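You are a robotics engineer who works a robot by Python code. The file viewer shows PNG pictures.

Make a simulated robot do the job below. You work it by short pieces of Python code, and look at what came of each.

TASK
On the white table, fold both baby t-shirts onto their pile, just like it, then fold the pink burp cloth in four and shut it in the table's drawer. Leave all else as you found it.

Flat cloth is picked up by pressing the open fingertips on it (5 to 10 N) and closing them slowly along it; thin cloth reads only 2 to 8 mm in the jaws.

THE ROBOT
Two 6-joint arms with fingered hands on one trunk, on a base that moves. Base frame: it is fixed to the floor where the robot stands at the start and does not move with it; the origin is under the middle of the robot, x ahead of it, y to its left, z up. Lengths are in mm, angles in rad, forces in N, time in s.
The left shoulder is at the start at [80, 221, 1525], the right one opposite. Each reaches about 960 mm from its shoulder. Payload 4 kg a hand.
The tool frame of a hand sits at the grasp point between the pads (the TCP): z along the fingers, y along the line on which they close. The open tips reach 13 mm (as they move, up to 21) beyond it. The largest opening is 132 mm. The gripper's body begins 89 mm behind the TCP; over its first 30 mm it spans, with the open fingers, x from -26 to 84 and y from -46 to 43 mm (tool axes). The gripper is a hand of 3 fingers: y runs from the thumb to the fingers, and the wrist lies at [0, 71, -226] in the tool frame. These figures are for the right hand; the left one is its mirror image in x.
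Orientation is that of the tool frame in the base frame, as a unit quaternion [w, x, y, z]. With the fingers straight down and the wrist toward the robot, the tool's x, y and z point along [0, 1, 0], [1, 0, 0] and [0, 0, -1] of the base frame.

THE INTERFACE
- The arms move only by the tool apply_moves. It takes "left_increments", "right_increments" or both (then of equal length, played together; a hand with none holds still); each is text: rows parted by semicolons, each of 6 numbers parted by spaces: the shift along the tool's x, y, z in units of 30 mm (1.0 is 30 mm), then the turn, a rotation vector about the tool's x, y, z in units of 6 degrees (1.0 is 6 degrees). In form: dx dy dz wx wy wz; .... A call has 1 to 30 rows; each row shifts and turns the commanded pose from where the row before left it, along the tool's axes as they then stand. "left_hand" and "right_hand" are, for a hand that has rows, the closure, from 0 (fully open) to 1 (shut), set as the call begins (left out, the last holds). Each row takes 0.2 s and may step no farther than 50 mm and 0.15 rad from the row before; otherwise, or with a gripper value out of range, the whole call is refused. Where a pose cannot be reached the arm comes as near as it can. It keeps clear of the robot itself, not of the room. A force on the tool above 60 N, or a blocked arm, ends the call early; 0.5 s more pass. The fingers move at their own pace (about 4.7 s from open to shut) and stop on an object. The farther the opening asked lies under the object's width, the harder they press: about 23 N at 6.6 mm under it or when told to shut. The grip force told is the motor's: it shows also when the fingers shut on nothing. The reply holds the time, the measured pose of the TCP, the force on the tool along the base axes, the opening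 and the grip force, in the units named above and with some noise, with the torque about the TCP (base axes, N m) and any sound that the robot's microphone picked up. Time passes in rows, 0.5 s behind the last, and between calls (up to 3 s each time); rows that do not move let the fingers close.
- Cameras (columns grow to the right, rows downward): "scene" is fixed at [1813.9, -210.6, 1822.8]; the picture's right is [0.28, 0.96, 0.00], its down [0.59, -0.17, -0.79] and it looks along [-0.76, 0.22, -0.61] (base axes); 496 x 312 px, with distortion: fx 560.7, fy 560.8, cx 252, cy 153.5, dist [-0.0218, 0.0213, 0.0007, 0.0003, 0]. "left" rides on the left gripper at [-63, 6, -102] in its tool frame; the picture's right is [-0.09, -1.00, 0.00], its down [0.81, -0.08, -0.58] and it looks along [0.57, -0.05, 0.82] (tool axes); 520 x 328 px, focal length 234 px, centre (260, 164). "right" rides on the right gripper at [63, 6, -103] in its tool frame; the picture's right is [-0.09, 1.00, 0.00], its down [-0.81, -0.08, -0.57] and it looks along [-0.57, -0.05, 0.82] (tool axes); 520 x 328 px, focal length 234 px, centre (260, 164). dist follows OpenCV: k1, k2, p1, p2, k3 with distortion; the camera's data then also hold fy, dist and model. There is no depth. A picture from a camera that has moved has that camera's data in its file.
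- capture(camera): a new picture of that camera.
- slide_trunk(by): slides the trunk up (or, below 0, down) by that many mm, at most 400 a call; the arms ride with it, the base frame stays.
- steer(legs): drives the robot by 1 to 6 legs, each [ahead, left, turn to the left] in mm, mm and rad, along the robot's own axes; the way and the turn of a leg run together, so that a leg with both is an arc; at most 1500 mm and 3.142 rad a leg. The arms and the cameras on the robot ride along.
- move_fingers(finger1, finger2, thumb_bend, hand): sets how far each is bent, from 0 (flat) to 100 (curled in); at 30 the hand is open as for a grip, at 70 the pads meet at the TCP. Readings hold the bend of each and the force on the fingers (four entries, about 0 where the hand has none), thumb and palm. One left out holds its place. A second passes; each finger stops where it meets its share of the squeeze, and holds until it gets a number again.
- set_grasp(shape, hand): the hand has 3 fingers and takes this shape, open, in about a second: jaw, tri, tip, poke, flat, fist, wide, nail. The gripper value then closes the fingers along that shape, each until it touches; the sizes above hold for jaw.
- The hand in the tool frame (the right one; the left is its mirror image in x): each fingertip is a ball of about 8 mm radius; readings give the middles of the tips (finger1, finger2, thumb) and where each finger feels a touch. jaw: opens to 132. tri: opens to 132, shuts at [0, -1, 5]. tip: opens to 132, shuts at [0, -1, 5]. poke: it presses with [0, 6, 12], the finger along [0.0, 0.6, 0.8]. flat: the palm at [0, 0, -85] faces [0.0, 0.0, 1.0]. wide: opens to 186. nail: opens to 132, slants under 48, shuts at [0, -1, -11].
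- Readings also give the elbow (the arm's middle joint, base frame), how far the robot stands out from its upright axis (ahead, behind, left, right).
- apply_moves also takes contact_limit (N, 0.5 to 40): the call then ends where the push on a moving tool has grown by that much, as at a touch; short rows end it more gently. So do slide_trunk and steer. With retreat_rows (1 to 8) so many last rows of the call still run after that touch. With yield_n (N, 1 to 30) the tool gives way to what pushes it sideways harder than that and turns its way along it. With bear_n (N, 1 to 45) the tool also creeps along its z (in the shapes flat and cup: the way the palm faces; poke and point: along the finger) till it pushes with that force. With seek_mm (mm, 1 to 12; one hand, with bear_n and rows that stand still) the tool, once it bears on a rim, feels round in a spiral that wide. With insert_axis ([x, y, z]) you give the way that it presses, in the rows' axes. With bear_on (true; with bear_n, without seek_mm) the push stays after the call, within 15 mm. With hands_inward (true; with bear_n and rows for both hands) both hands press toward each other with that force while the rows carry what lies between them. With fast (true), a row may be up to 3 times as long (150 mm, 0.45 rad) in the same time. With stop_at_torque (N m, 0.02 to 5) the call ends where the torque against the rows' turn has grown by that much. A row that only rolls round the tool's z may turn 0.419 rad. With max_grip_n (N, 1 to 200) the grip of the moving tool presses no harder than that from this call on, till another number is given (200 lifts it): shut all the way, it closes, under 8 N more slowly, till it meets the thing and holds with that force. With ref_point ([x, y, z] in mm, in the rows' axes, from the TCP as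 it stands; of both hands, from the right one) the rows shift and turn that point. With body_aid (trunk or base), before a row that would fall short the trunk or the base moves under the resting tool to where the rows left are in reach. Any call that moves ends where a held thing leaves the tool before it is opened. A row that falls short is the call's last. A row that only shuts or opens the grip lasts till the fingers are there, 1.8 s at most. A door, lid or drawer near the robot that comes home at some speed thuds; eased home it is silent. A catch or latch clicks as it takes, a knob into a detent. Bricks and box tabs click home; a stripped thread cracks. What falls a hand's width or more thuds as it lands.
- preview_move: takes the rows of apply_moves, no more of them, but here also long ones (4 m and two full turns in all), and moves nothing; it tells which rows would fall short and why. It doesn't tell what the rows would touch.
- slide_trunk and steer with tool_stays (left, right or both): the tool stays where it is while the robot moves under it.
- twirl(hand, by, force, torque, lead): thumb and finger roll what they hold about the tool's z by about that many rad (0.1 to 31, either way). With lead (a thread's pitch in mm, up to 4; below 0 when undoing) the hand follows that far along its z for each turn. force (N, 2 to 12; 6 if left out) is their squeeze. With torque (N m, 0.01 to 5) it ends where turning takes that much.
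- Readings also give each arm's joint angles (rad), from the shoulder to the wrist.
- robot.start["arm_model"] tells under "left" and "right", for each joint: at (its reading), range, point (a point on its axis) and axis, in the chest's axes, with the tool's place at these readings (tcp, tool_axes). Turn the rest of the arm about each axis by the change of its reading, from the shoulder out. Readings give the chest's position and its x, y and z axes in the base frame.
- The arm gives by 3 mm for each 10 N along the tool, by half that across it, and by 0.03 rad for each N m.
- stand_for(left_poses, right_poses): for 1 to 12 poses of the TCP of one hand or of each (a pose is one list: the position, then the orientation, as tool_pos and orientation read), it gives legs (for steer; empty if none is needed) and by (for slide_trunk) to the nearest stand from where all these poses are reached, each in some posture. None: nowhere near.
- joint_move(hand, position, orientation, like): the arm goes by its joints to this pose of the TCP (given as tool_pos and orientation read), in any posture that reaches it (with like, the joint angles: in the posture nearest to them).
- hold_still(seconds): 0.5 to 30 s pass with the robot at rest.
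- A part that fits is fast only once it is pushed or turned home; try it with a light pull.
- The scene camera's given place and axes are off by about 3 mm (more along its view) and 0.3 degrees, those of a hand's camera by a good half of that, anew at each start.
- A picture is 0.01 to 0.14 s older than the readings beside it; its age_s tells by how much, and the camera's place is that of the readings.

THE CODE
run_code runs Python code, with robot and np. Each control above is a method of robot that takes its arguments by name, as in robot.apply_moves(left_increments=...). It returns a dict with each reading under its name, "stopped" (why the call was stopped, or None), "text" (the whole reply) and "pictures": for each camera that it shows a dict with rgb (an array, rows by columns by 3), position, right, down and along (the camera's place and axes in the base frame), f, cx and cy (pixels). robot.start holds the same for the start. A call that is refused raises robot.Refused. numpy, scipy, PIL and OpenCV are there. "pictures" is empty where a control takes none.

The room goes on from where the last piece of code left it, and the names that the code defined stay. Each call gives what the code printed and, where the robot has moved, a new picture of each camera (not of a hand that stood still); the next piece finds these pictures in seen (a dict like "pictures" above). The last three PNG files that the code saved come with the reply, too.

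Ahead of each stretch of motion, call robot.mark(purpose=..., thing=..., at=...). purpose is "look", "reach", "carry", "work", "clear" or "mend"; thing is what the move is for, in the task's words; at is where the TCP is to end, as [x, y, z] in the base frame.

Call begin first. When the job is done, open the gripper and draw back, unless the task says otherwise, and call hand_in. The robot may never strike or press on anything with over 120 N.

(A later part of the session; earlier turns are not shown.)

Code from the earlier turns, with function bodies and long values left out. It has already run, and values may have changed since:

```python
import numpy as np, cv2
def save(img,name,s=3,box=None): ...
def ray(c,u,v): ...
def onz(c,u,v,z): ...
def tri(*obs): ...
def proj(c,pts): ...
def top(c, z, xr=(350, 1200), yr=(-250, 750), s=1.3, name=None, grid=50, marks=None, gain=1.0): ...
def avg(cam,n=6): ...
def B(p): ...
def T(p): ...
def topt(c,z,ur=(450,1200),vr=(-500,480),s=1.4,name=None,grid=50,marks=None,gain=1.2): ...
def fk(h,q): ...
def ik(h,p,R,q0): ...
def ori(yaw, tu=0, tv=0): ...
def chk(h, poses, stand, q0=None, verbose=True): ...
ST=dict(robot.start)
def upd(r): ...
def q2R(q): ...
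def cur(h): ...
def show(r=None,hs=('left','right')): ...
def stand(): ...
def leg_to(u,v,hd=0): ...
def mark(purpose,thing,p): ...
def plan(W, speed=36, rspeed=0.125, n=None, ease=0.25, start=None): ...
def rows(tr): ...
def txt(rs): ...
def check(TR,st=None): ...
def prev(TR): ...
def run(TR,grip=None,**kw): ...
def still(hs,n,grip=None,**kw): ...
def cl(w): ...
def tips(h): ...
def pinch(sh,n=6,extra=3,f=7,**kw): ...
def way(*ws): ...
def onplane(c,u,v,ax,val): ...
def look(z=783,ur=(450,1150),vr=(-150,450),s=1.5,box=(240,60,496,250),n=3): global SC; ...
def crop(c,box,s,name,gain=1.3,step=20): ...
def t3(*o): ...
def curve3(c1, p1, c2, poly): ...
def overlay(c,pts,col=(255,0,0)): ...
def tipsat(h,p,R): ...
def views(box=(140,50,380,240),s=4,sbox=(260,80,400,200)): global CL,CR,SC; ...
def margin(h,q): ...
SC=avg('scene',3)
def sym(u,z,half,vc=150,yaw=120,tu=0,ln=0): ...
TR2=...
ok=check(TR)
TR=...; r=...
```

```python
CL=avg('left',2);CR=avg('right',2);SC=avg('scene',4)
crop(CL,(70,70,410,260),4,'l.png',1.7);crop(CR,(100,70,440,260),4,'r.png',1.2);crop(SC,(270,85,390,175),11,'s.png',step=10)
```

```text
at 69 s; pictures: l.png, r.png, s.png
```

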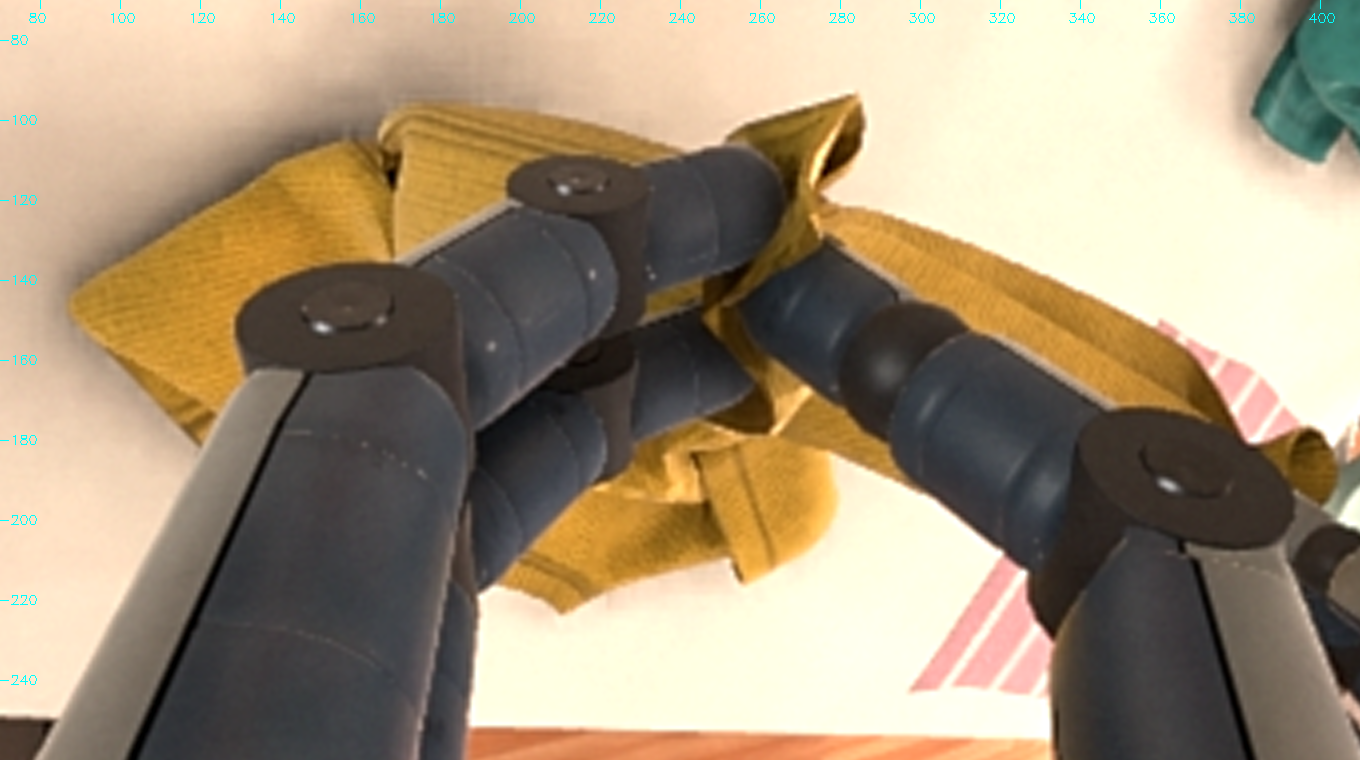

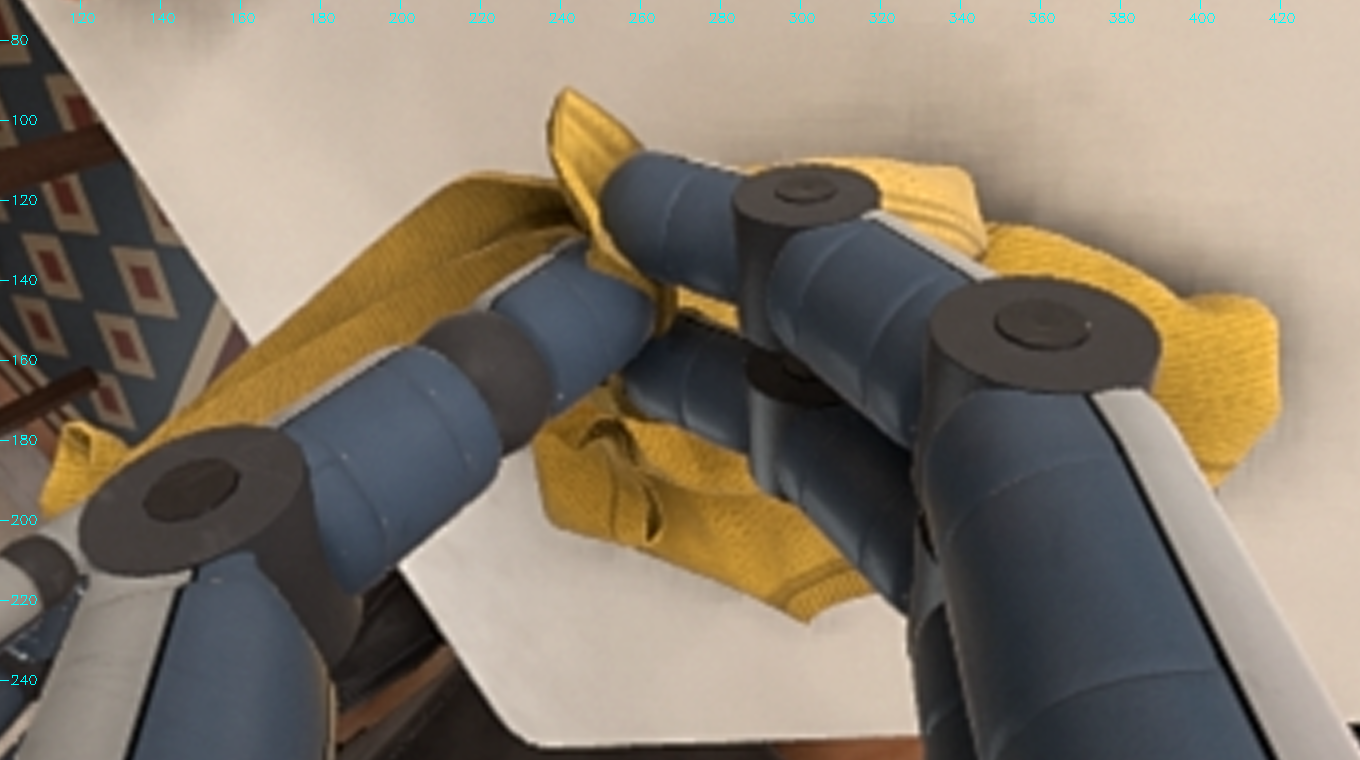

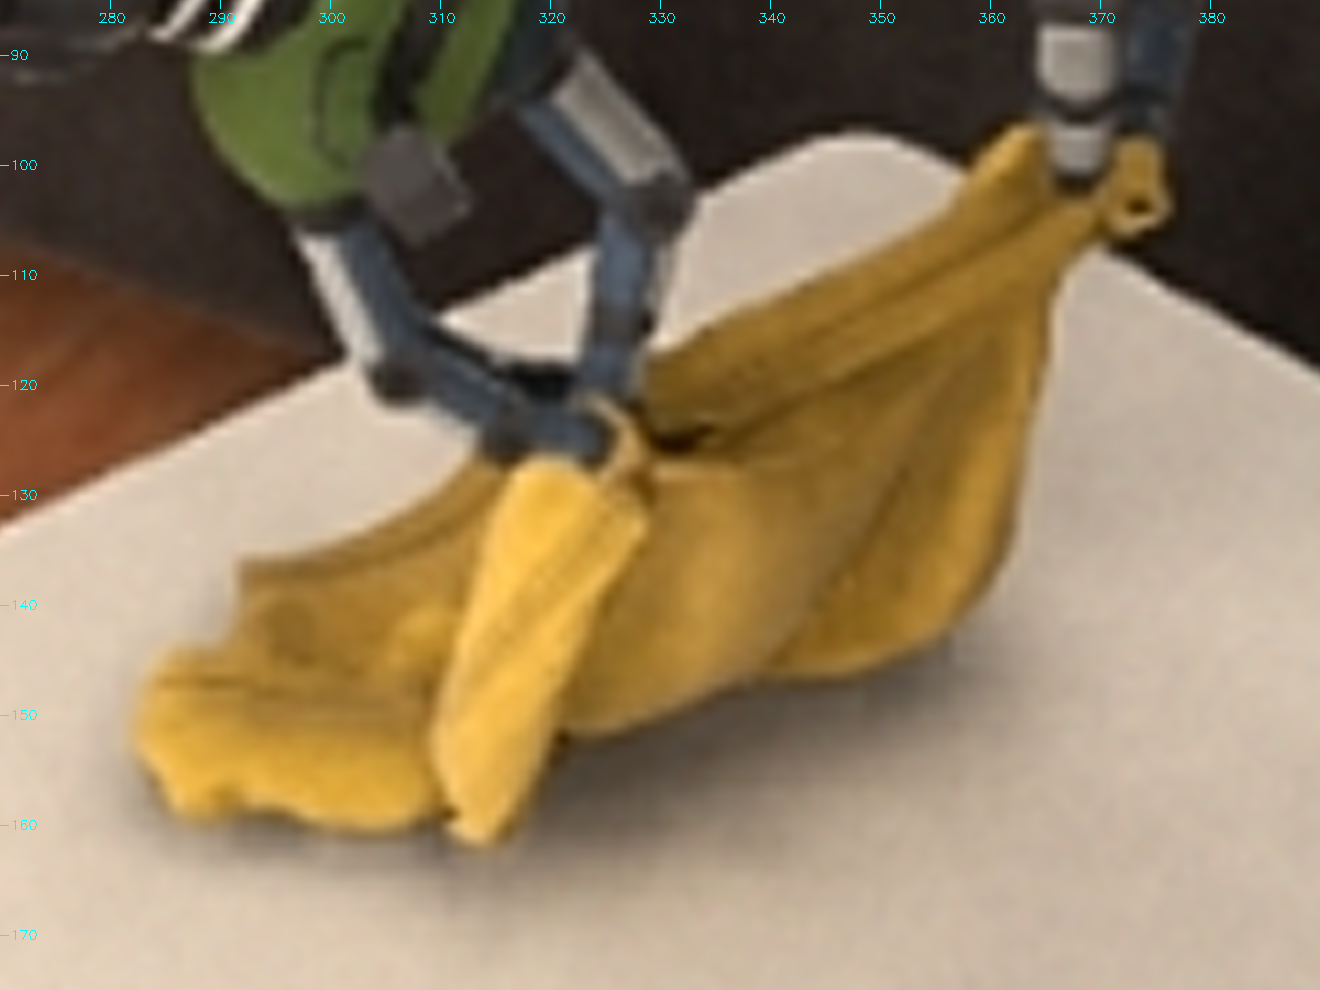

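```python
TR=plan(way(sym(805,882,92,146,tu=20,ln=10),sym(855,825,91,144,tu=18,ln=2),sym(872,806,91,144,tu=17,ln=0)),speed=22)
if check(TR): r=run(TR)
look()
CL=avg('left',2);CR=avg('right',2);crop(CL,(100,70,460,328),3,'l.png',1.7)
```

```text
left n 13 maxerr 0.0 at 12 qmin [-0.1  -0.13  0.78  0.89 -1.17  1.5 ] qmax [ 0.11  0.41  1.8   1.13 -0.68  1.74] dq 0.12 step 21 0.04
right n 13 maxerr 0.0 at 9 qmin [-0.18 -0.14  0.74  0.86 -1.02  1.56] qmax [-0.05  0.44  1.81  1.07 -0.61  1.82] dq 0.13 step 21 0.04
t 73.1 stopped: None []
left [871.9 236.2 805.4] yaw 119 z [ 0.29 -0.   -0.96] F [ 0.9 -0.3  0.3] w 0.0 g 22.8 ff [0.1, 0.0, 0.0, 0.1, 0.1, 0.1] q [-0.1   0.41  0.79  0.92 -0.68  1.51]
right [871.6  53.2 805.9] yaw -119 z [ 0.29  0.   -0.96] F [-0.   0.7  0.4] w 0.0 g 23.4 ff [0.0, 0.1, 0.1, 0.2, 0.0, 0.1] q [-0.18  0.44  0.74  0.9  -0.62  1.57]
at 74 s; pictures: scene, right, left, top.png, s.png, l.png
```

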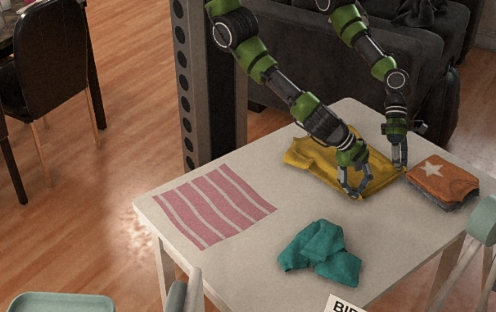

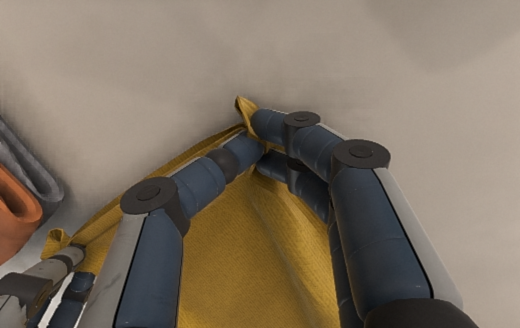

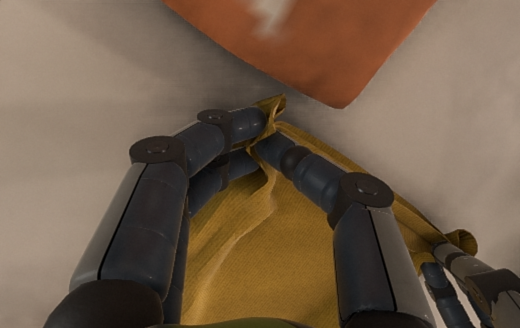

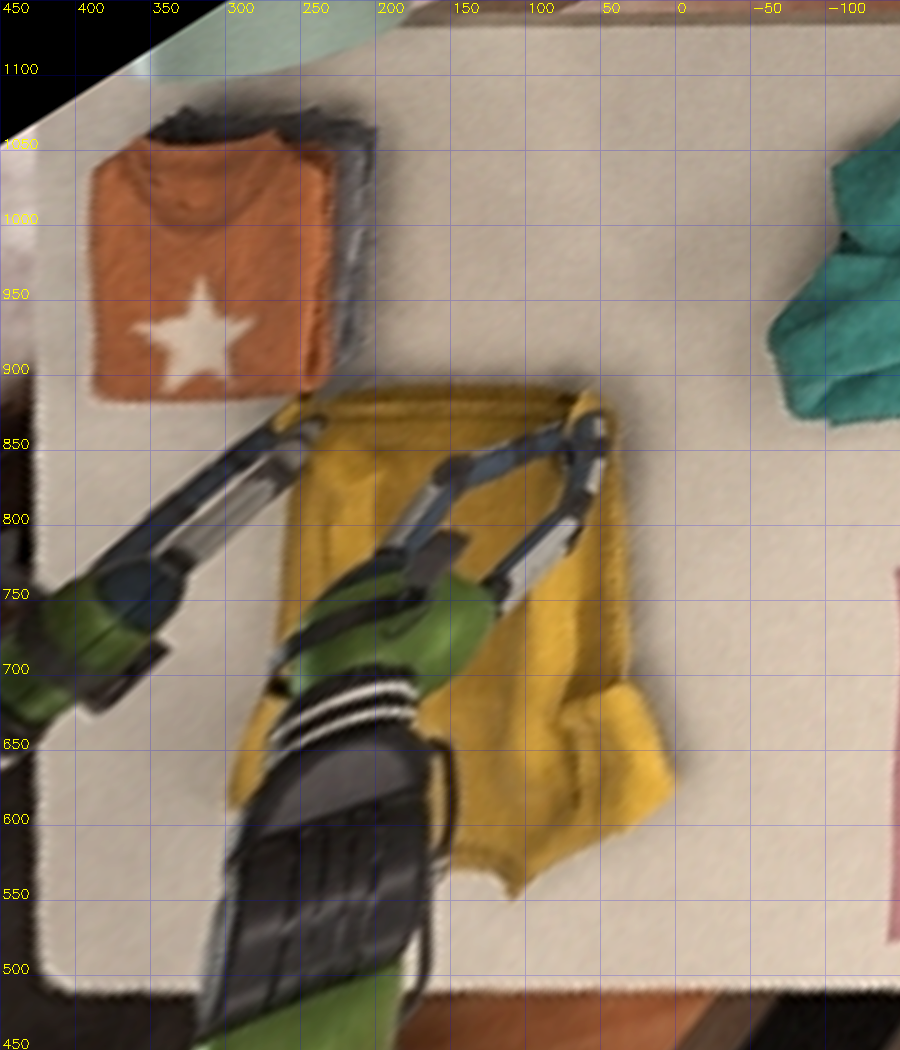

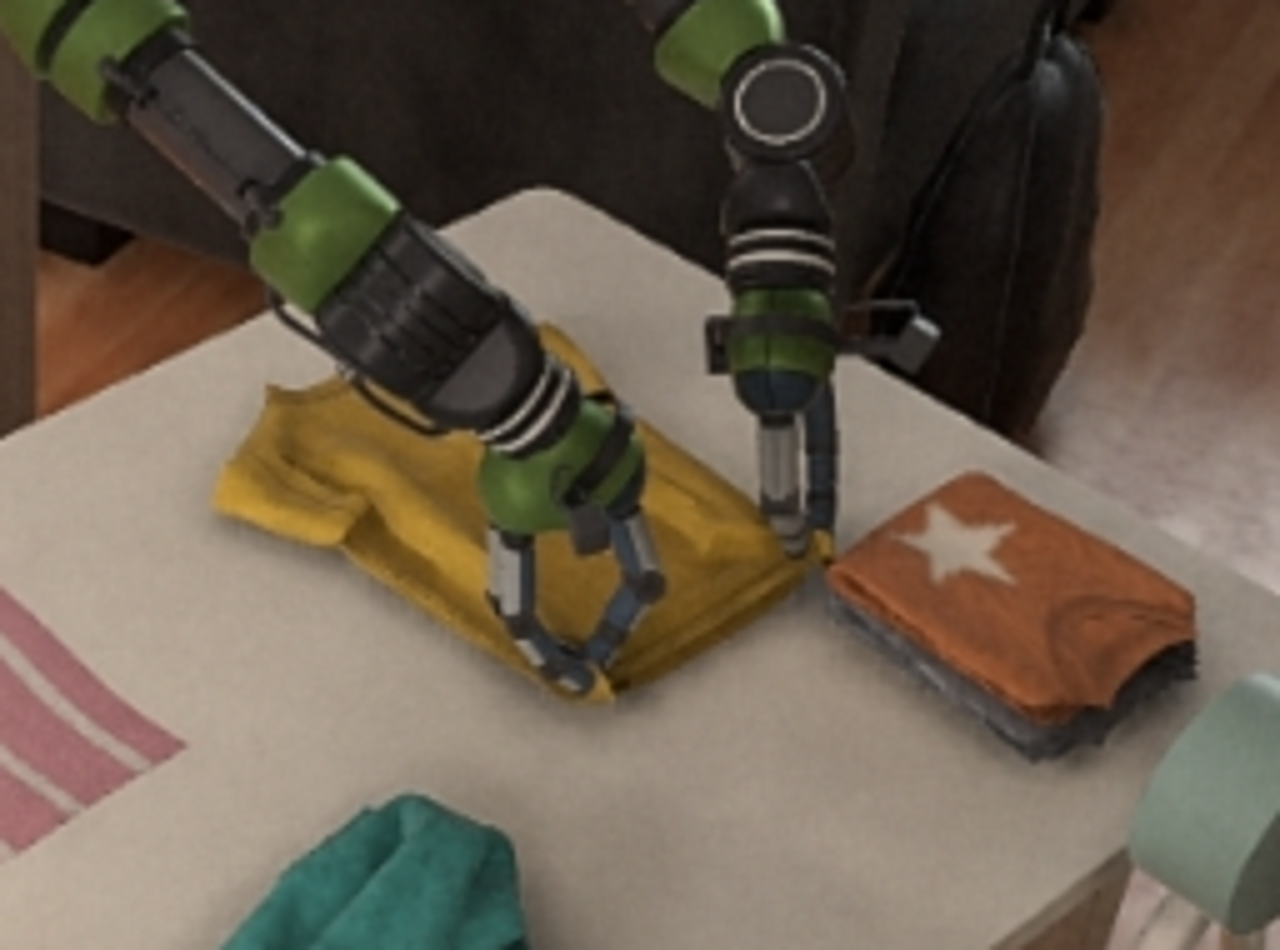

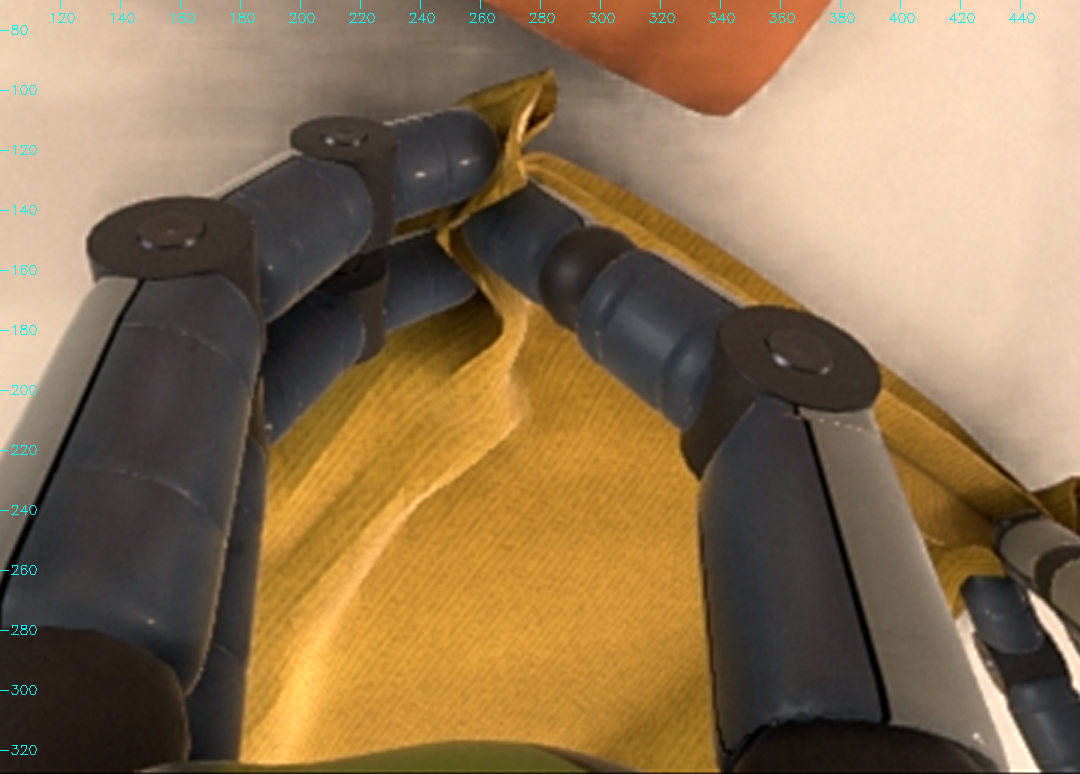

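```python
mark('clear','yellow baby t-shirt',(865,252,802))
TR=plan(way(sym(870,801,91,144,tu=15,ln=0)),n=1)
r=run(TR)
TR={}
for h,sg in(('left',1),('right',-1)):
    p,R=cur(h);TR[h]=[(p+np.array([5,sg*19,0])*np.clip((i-1)/6,0,1),R) for i in range(9)]
r=run(TR,cl(36),bear_n=4)
views(box=(100,70,460,328),s=3,sbox=(270,100,430,220))
```

```text
t 74.7 stopped: None []
left [869.7 234.7 801.2] yaw 119 z [ 0.26  0.   -0.97] F [ 1.  -0.4 -0.1] w 0.0 g 23.2 ff [0.0, 0.0, 0.0, 0.0, 0.0, 0.0] q [-0.1   0.44  0.74  0.91 -0.69  1.53]
right [869.7  52.8 801.4] yaw -119 z [ 0.26 -0.   -0.97] F [0.3 0.4 0.9] w 0.0 g 23.5 ff [0.1, 0.1, 0.0, 0.1, 0.0, 0.0] q [-0.18  0.46  0.7   0.9  -0.62  1.57]
t 77.7 stopped: None []
left [875.3 252.8 801.1] yaw 119 z [ 0.26  0.   -0.97] F [ 0.6 -2.7  4.8] w 36.0 g 0.1 ff [0.0, 0.0, 0.1, 0.0, 0.0, 0.0] q [-0.06  0.46  0.7   0.93 -0.7   1.48]
right [874.4  34.4 800.8] yaw -119 z [ 0.26 -0.   -0.97] F [-1.1  2.9  4.3] w 36.4 g 0.1 ff [0.0, 0.0, 0.0, 0.0, 0.0, 0.0] q [-0.14  0.48  0.67  0.93 -0.64  1.52]
at 78 s; pictures: scene, right, left, l.png, r.png, s.png
```

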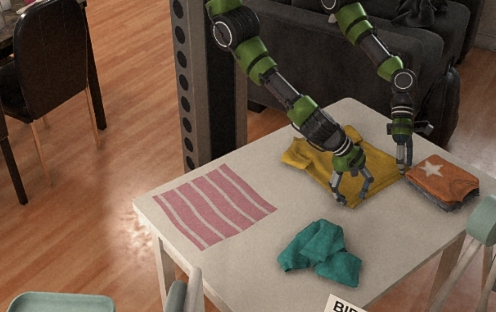

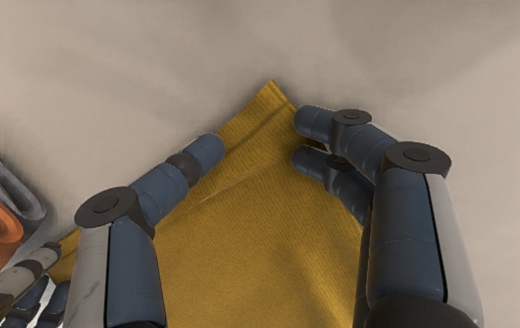

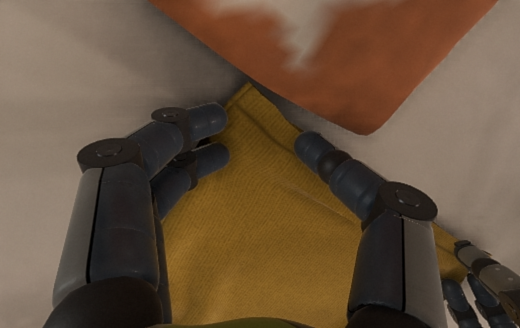

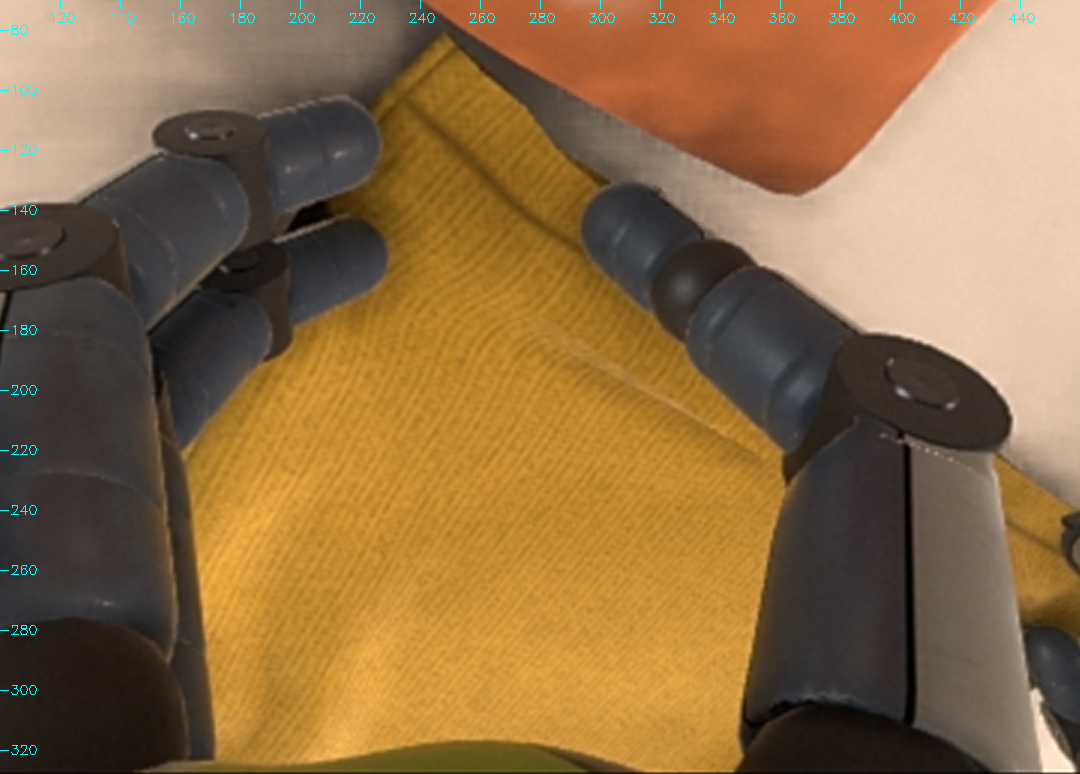

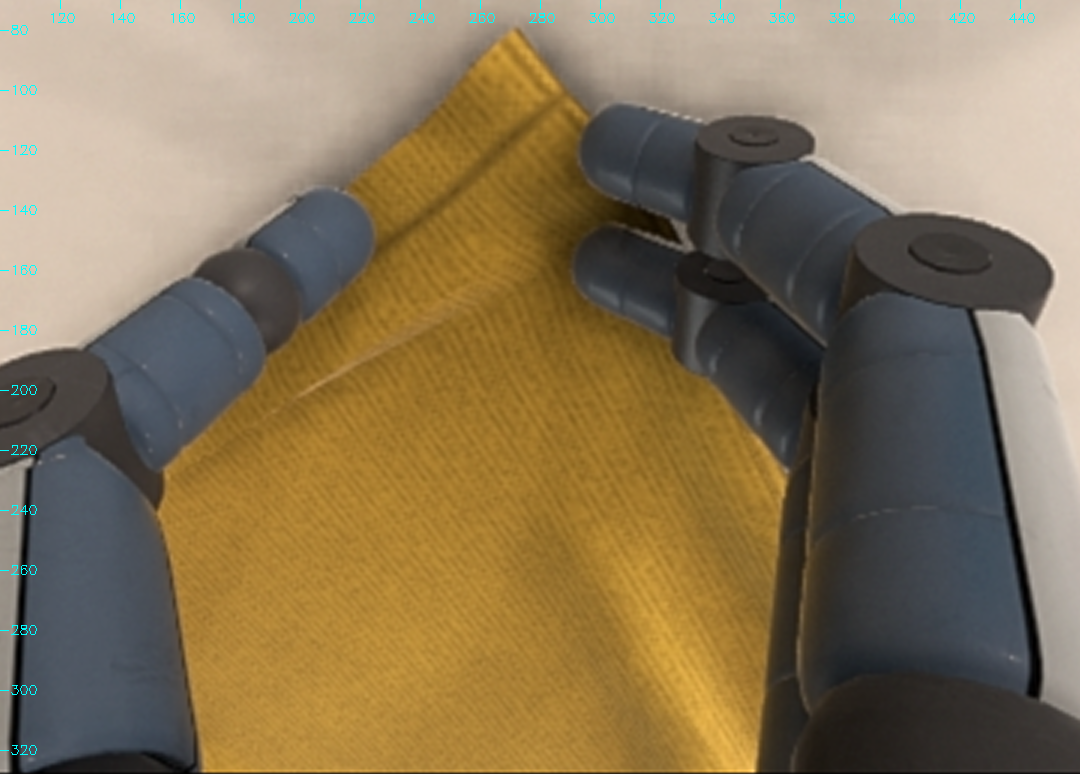

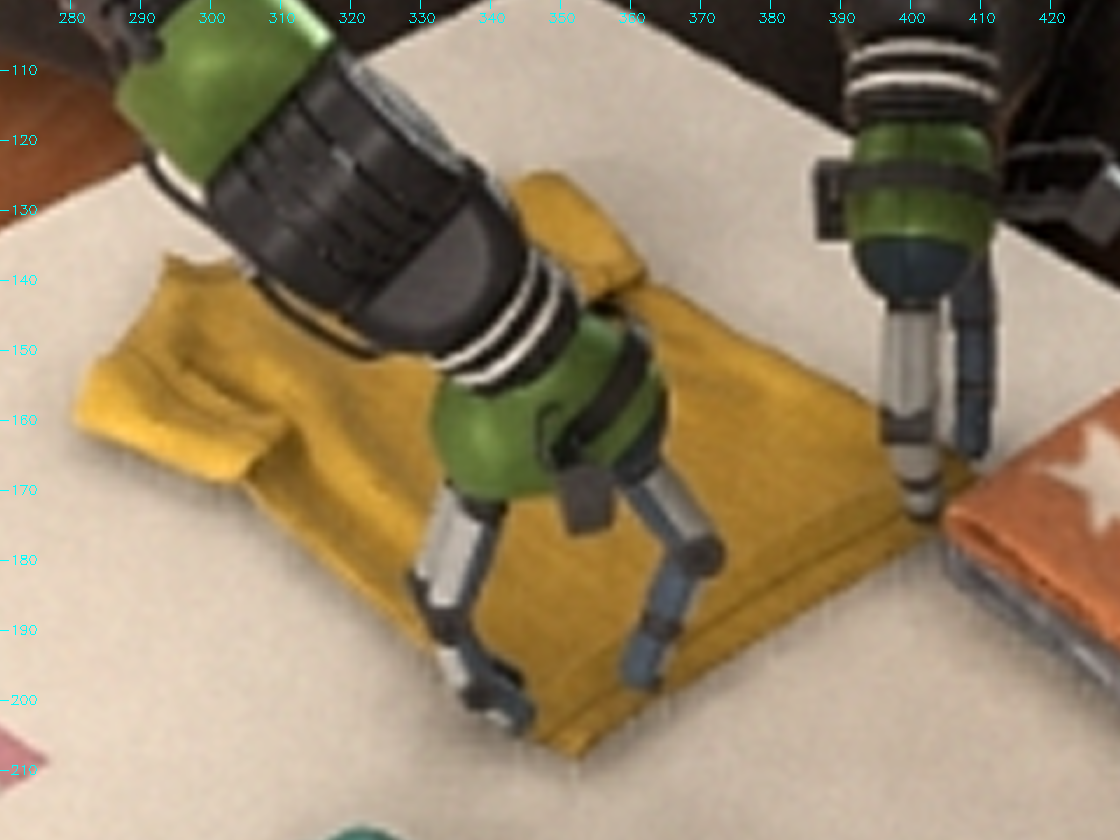

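```python
mark('reach','yellow baby t-shirt, sleeves',(655,262,870))
TR=plan(way(sym(860,840,109,144,tu=15),sym(760,872,112,146,yaw=105,tu=12),sym(660,872,114,148,yaw=90,tu=8)),speed=30)
if check(TR): r=run(TR)
CL=avg('left',2);CR=avg('right',2);SC=avg('scene',4)
crop(CL,(120,0,520,260),3.5,'l.png',1.7);crop(CR,(0,0,400,260),3.5,'r.png',1.2);crop(SC,(270,105,420,215),9,'s.png',step=10)
```

```text
left n 11 maxerr 0.0 at 9 qmin [-0.06 -0.1   0.7   0.7  -1.46  1.48] qmax [-0.03  0.46  1.7   0.93 -0.7   1.7 ] dq 0.15 step 31 0.07
right n 11 maxerr 0.0 at 2 qmin [-0.18 -0.09  0.67  0.67 -1.38  1.53] qmax [-0.14  0.47  1.68  0.93 -0.64  1.78] dq 0.15 step 31 0.07
t 80.6 stopped: None []
left [660.4 263.4 871.3] yaw 90 z [ 0.14  0.   -0.99] F [ 1.  -0.2 -0.4] w 36.8 g 0.1 ff [0.1, 0.0, 0.1, 0.0, 0.0, 0.1] q [-0.04 -0.09  1.7   0.7  -1.46  1.53]
right [660.   33.1 871.8] yaw -90 z [ 0.14  0.   -0.99] F [0.9 0.1 0.4] w 36.8 g 0.1 ff [0.0, 0.0, 0.1, 0.1, 0.1, 0.0] q [-0.16 -0.08  1.68  0.68 -1.38  1.63]
at 81 s; pictures: scene, right, left, l.png, r.png, s.png
```

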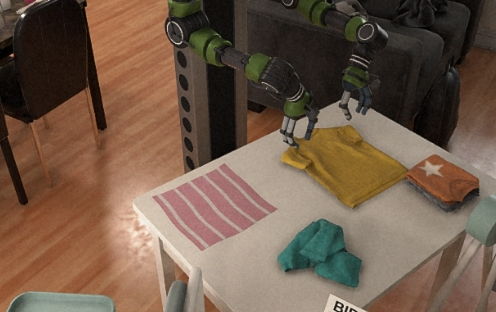

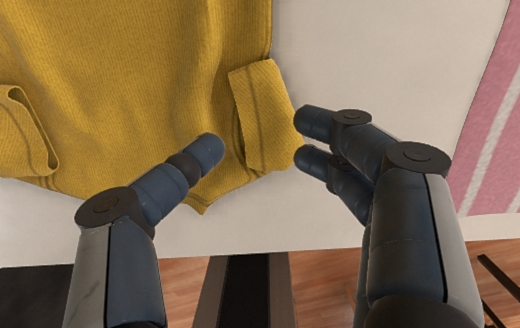

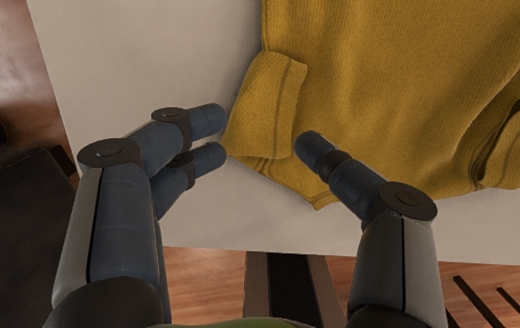

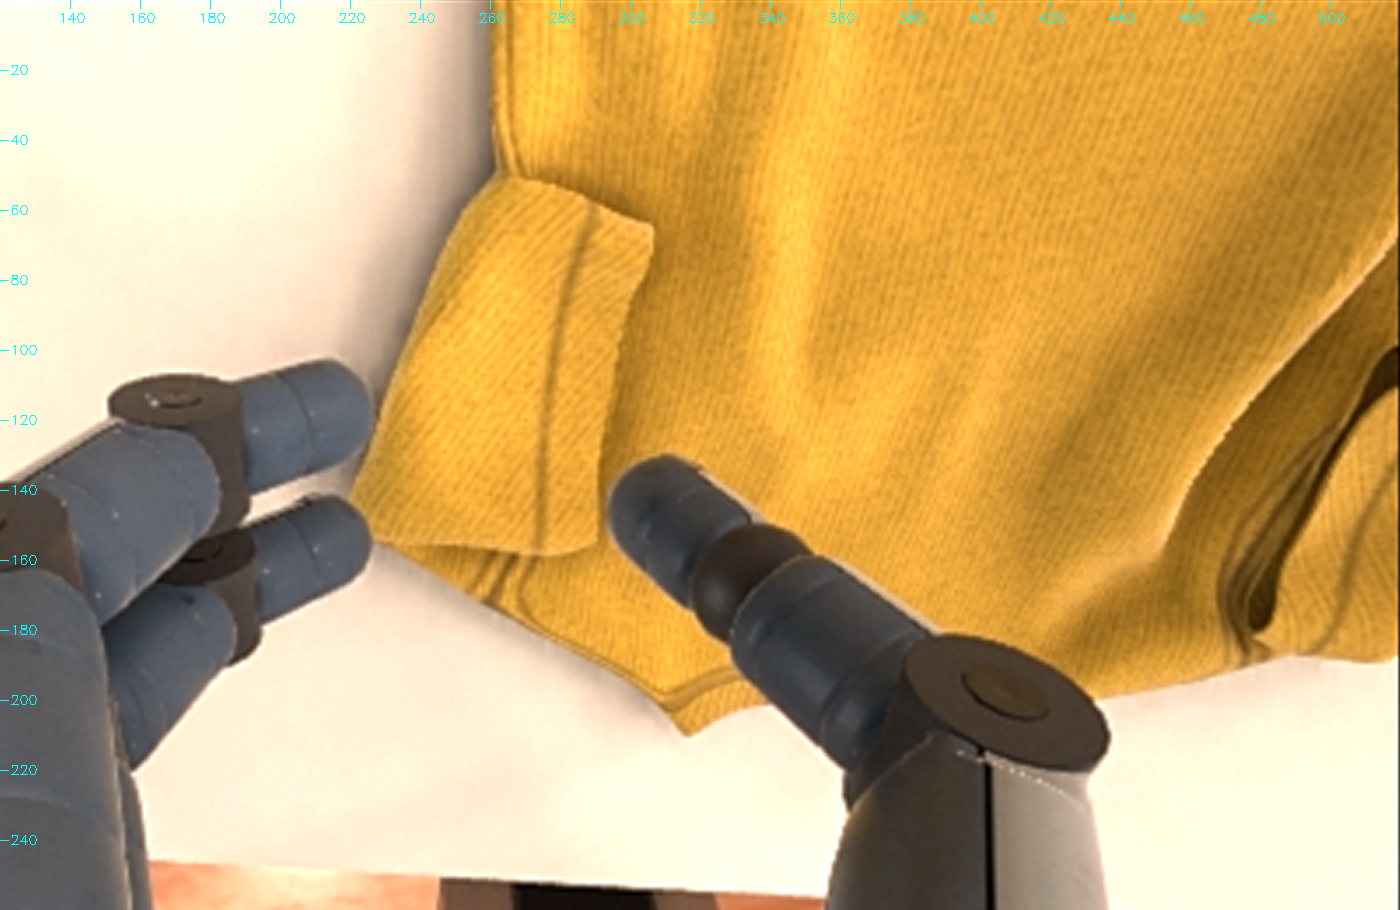

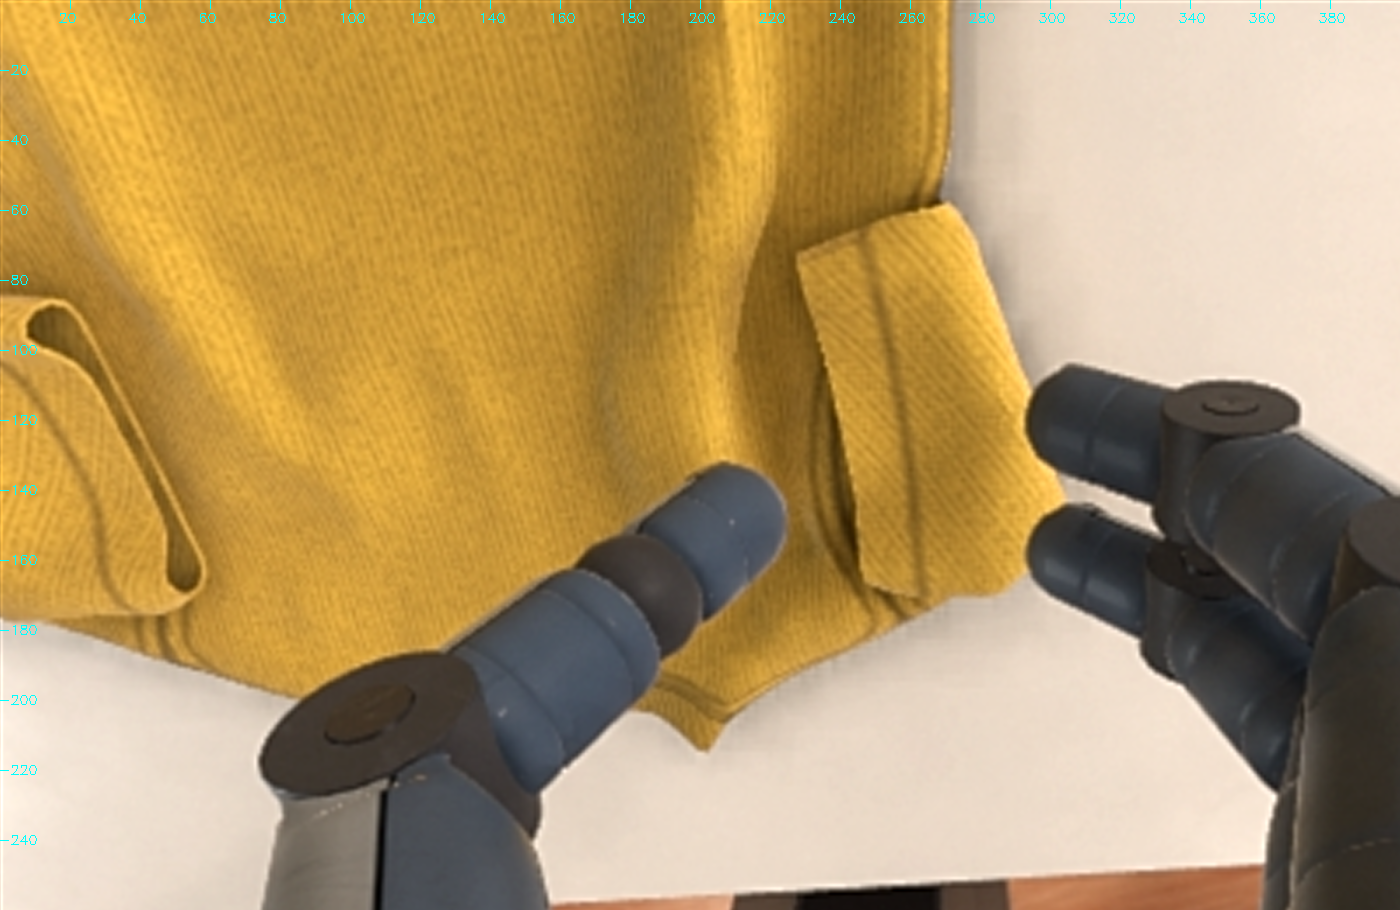

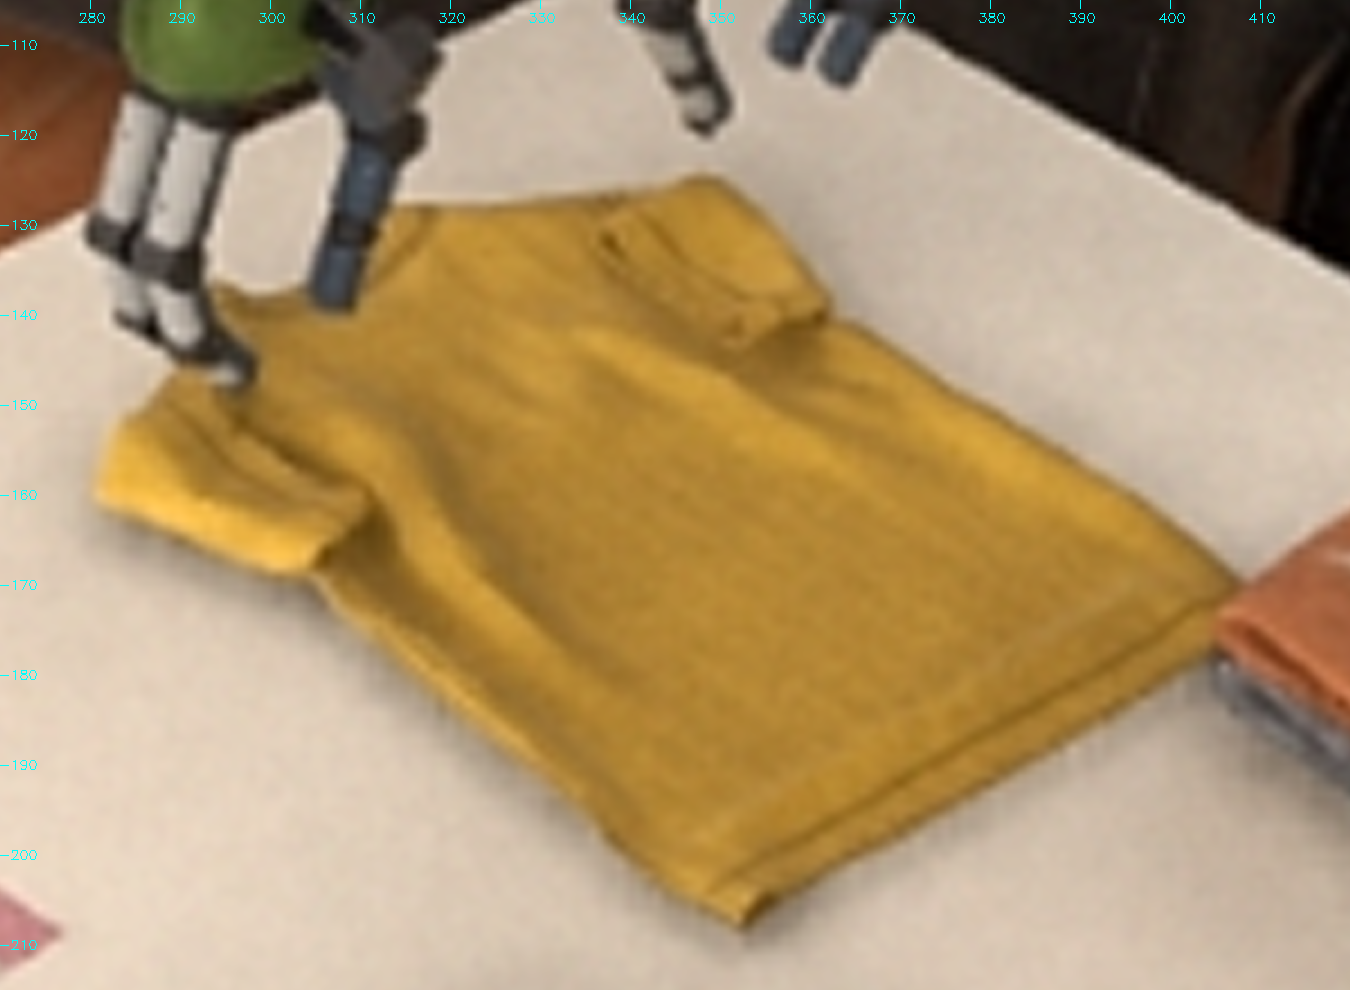

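```python
for nm,o in [('Lcuff low',[(CL,306,66),(CR,17,86),(SC,352.5,143.5)]),('Lcuff top',[(CL,290,156),(CR,56,168)]),('Rcuff low',[(CR,228,73),(SC,311,159.5)]),('Rcuff top',[(CR,246,165),(CL,478,180)]),('Lneck',[(CL,317,210),(SC,316,127.5)]),('Rneck',[(CR,201,215),(SC,293,136)]),('Rloop far',[(CR,270,58),(SC,305,168)]),('Lloop far',[(CL,265,51),(SC,362,139)])]:
    print(nm,t3(*o))
topt(CL,790,(530,780),(130,380),4,'l.png',grid=10,gain=1.6)
topt(CR,790,(530,780),(-80,170),4,'r.png',grid=10)
topt(SC,784,(480,950),(-100,400),2.2,'top.png');
```

```text
Lcuff low (array([696., 229., 786.]), [1.2, 1.4, 2.0])
Lcuff top (array([622., 231., 790.]), [0.3, 0.3])
Rcuff low (array([691.,  54., 804.]), [0.8, 0.8])
Rcuff top (array([614.,  51., 796.]), [1.1, 1.1])
Lneck (array([565., 194., 790.]), [1.2, 1.2])
Rneck (array([552., 107., 786.]), [0.5, 0.5])
Rloop far (array([698.,  23., 791.]), [0.1, 0.1])
Lloop far (array([704., 262., 791.]), [1.2, 1.2])
at 81 s; pictures: l.png, r.png, top.png
```

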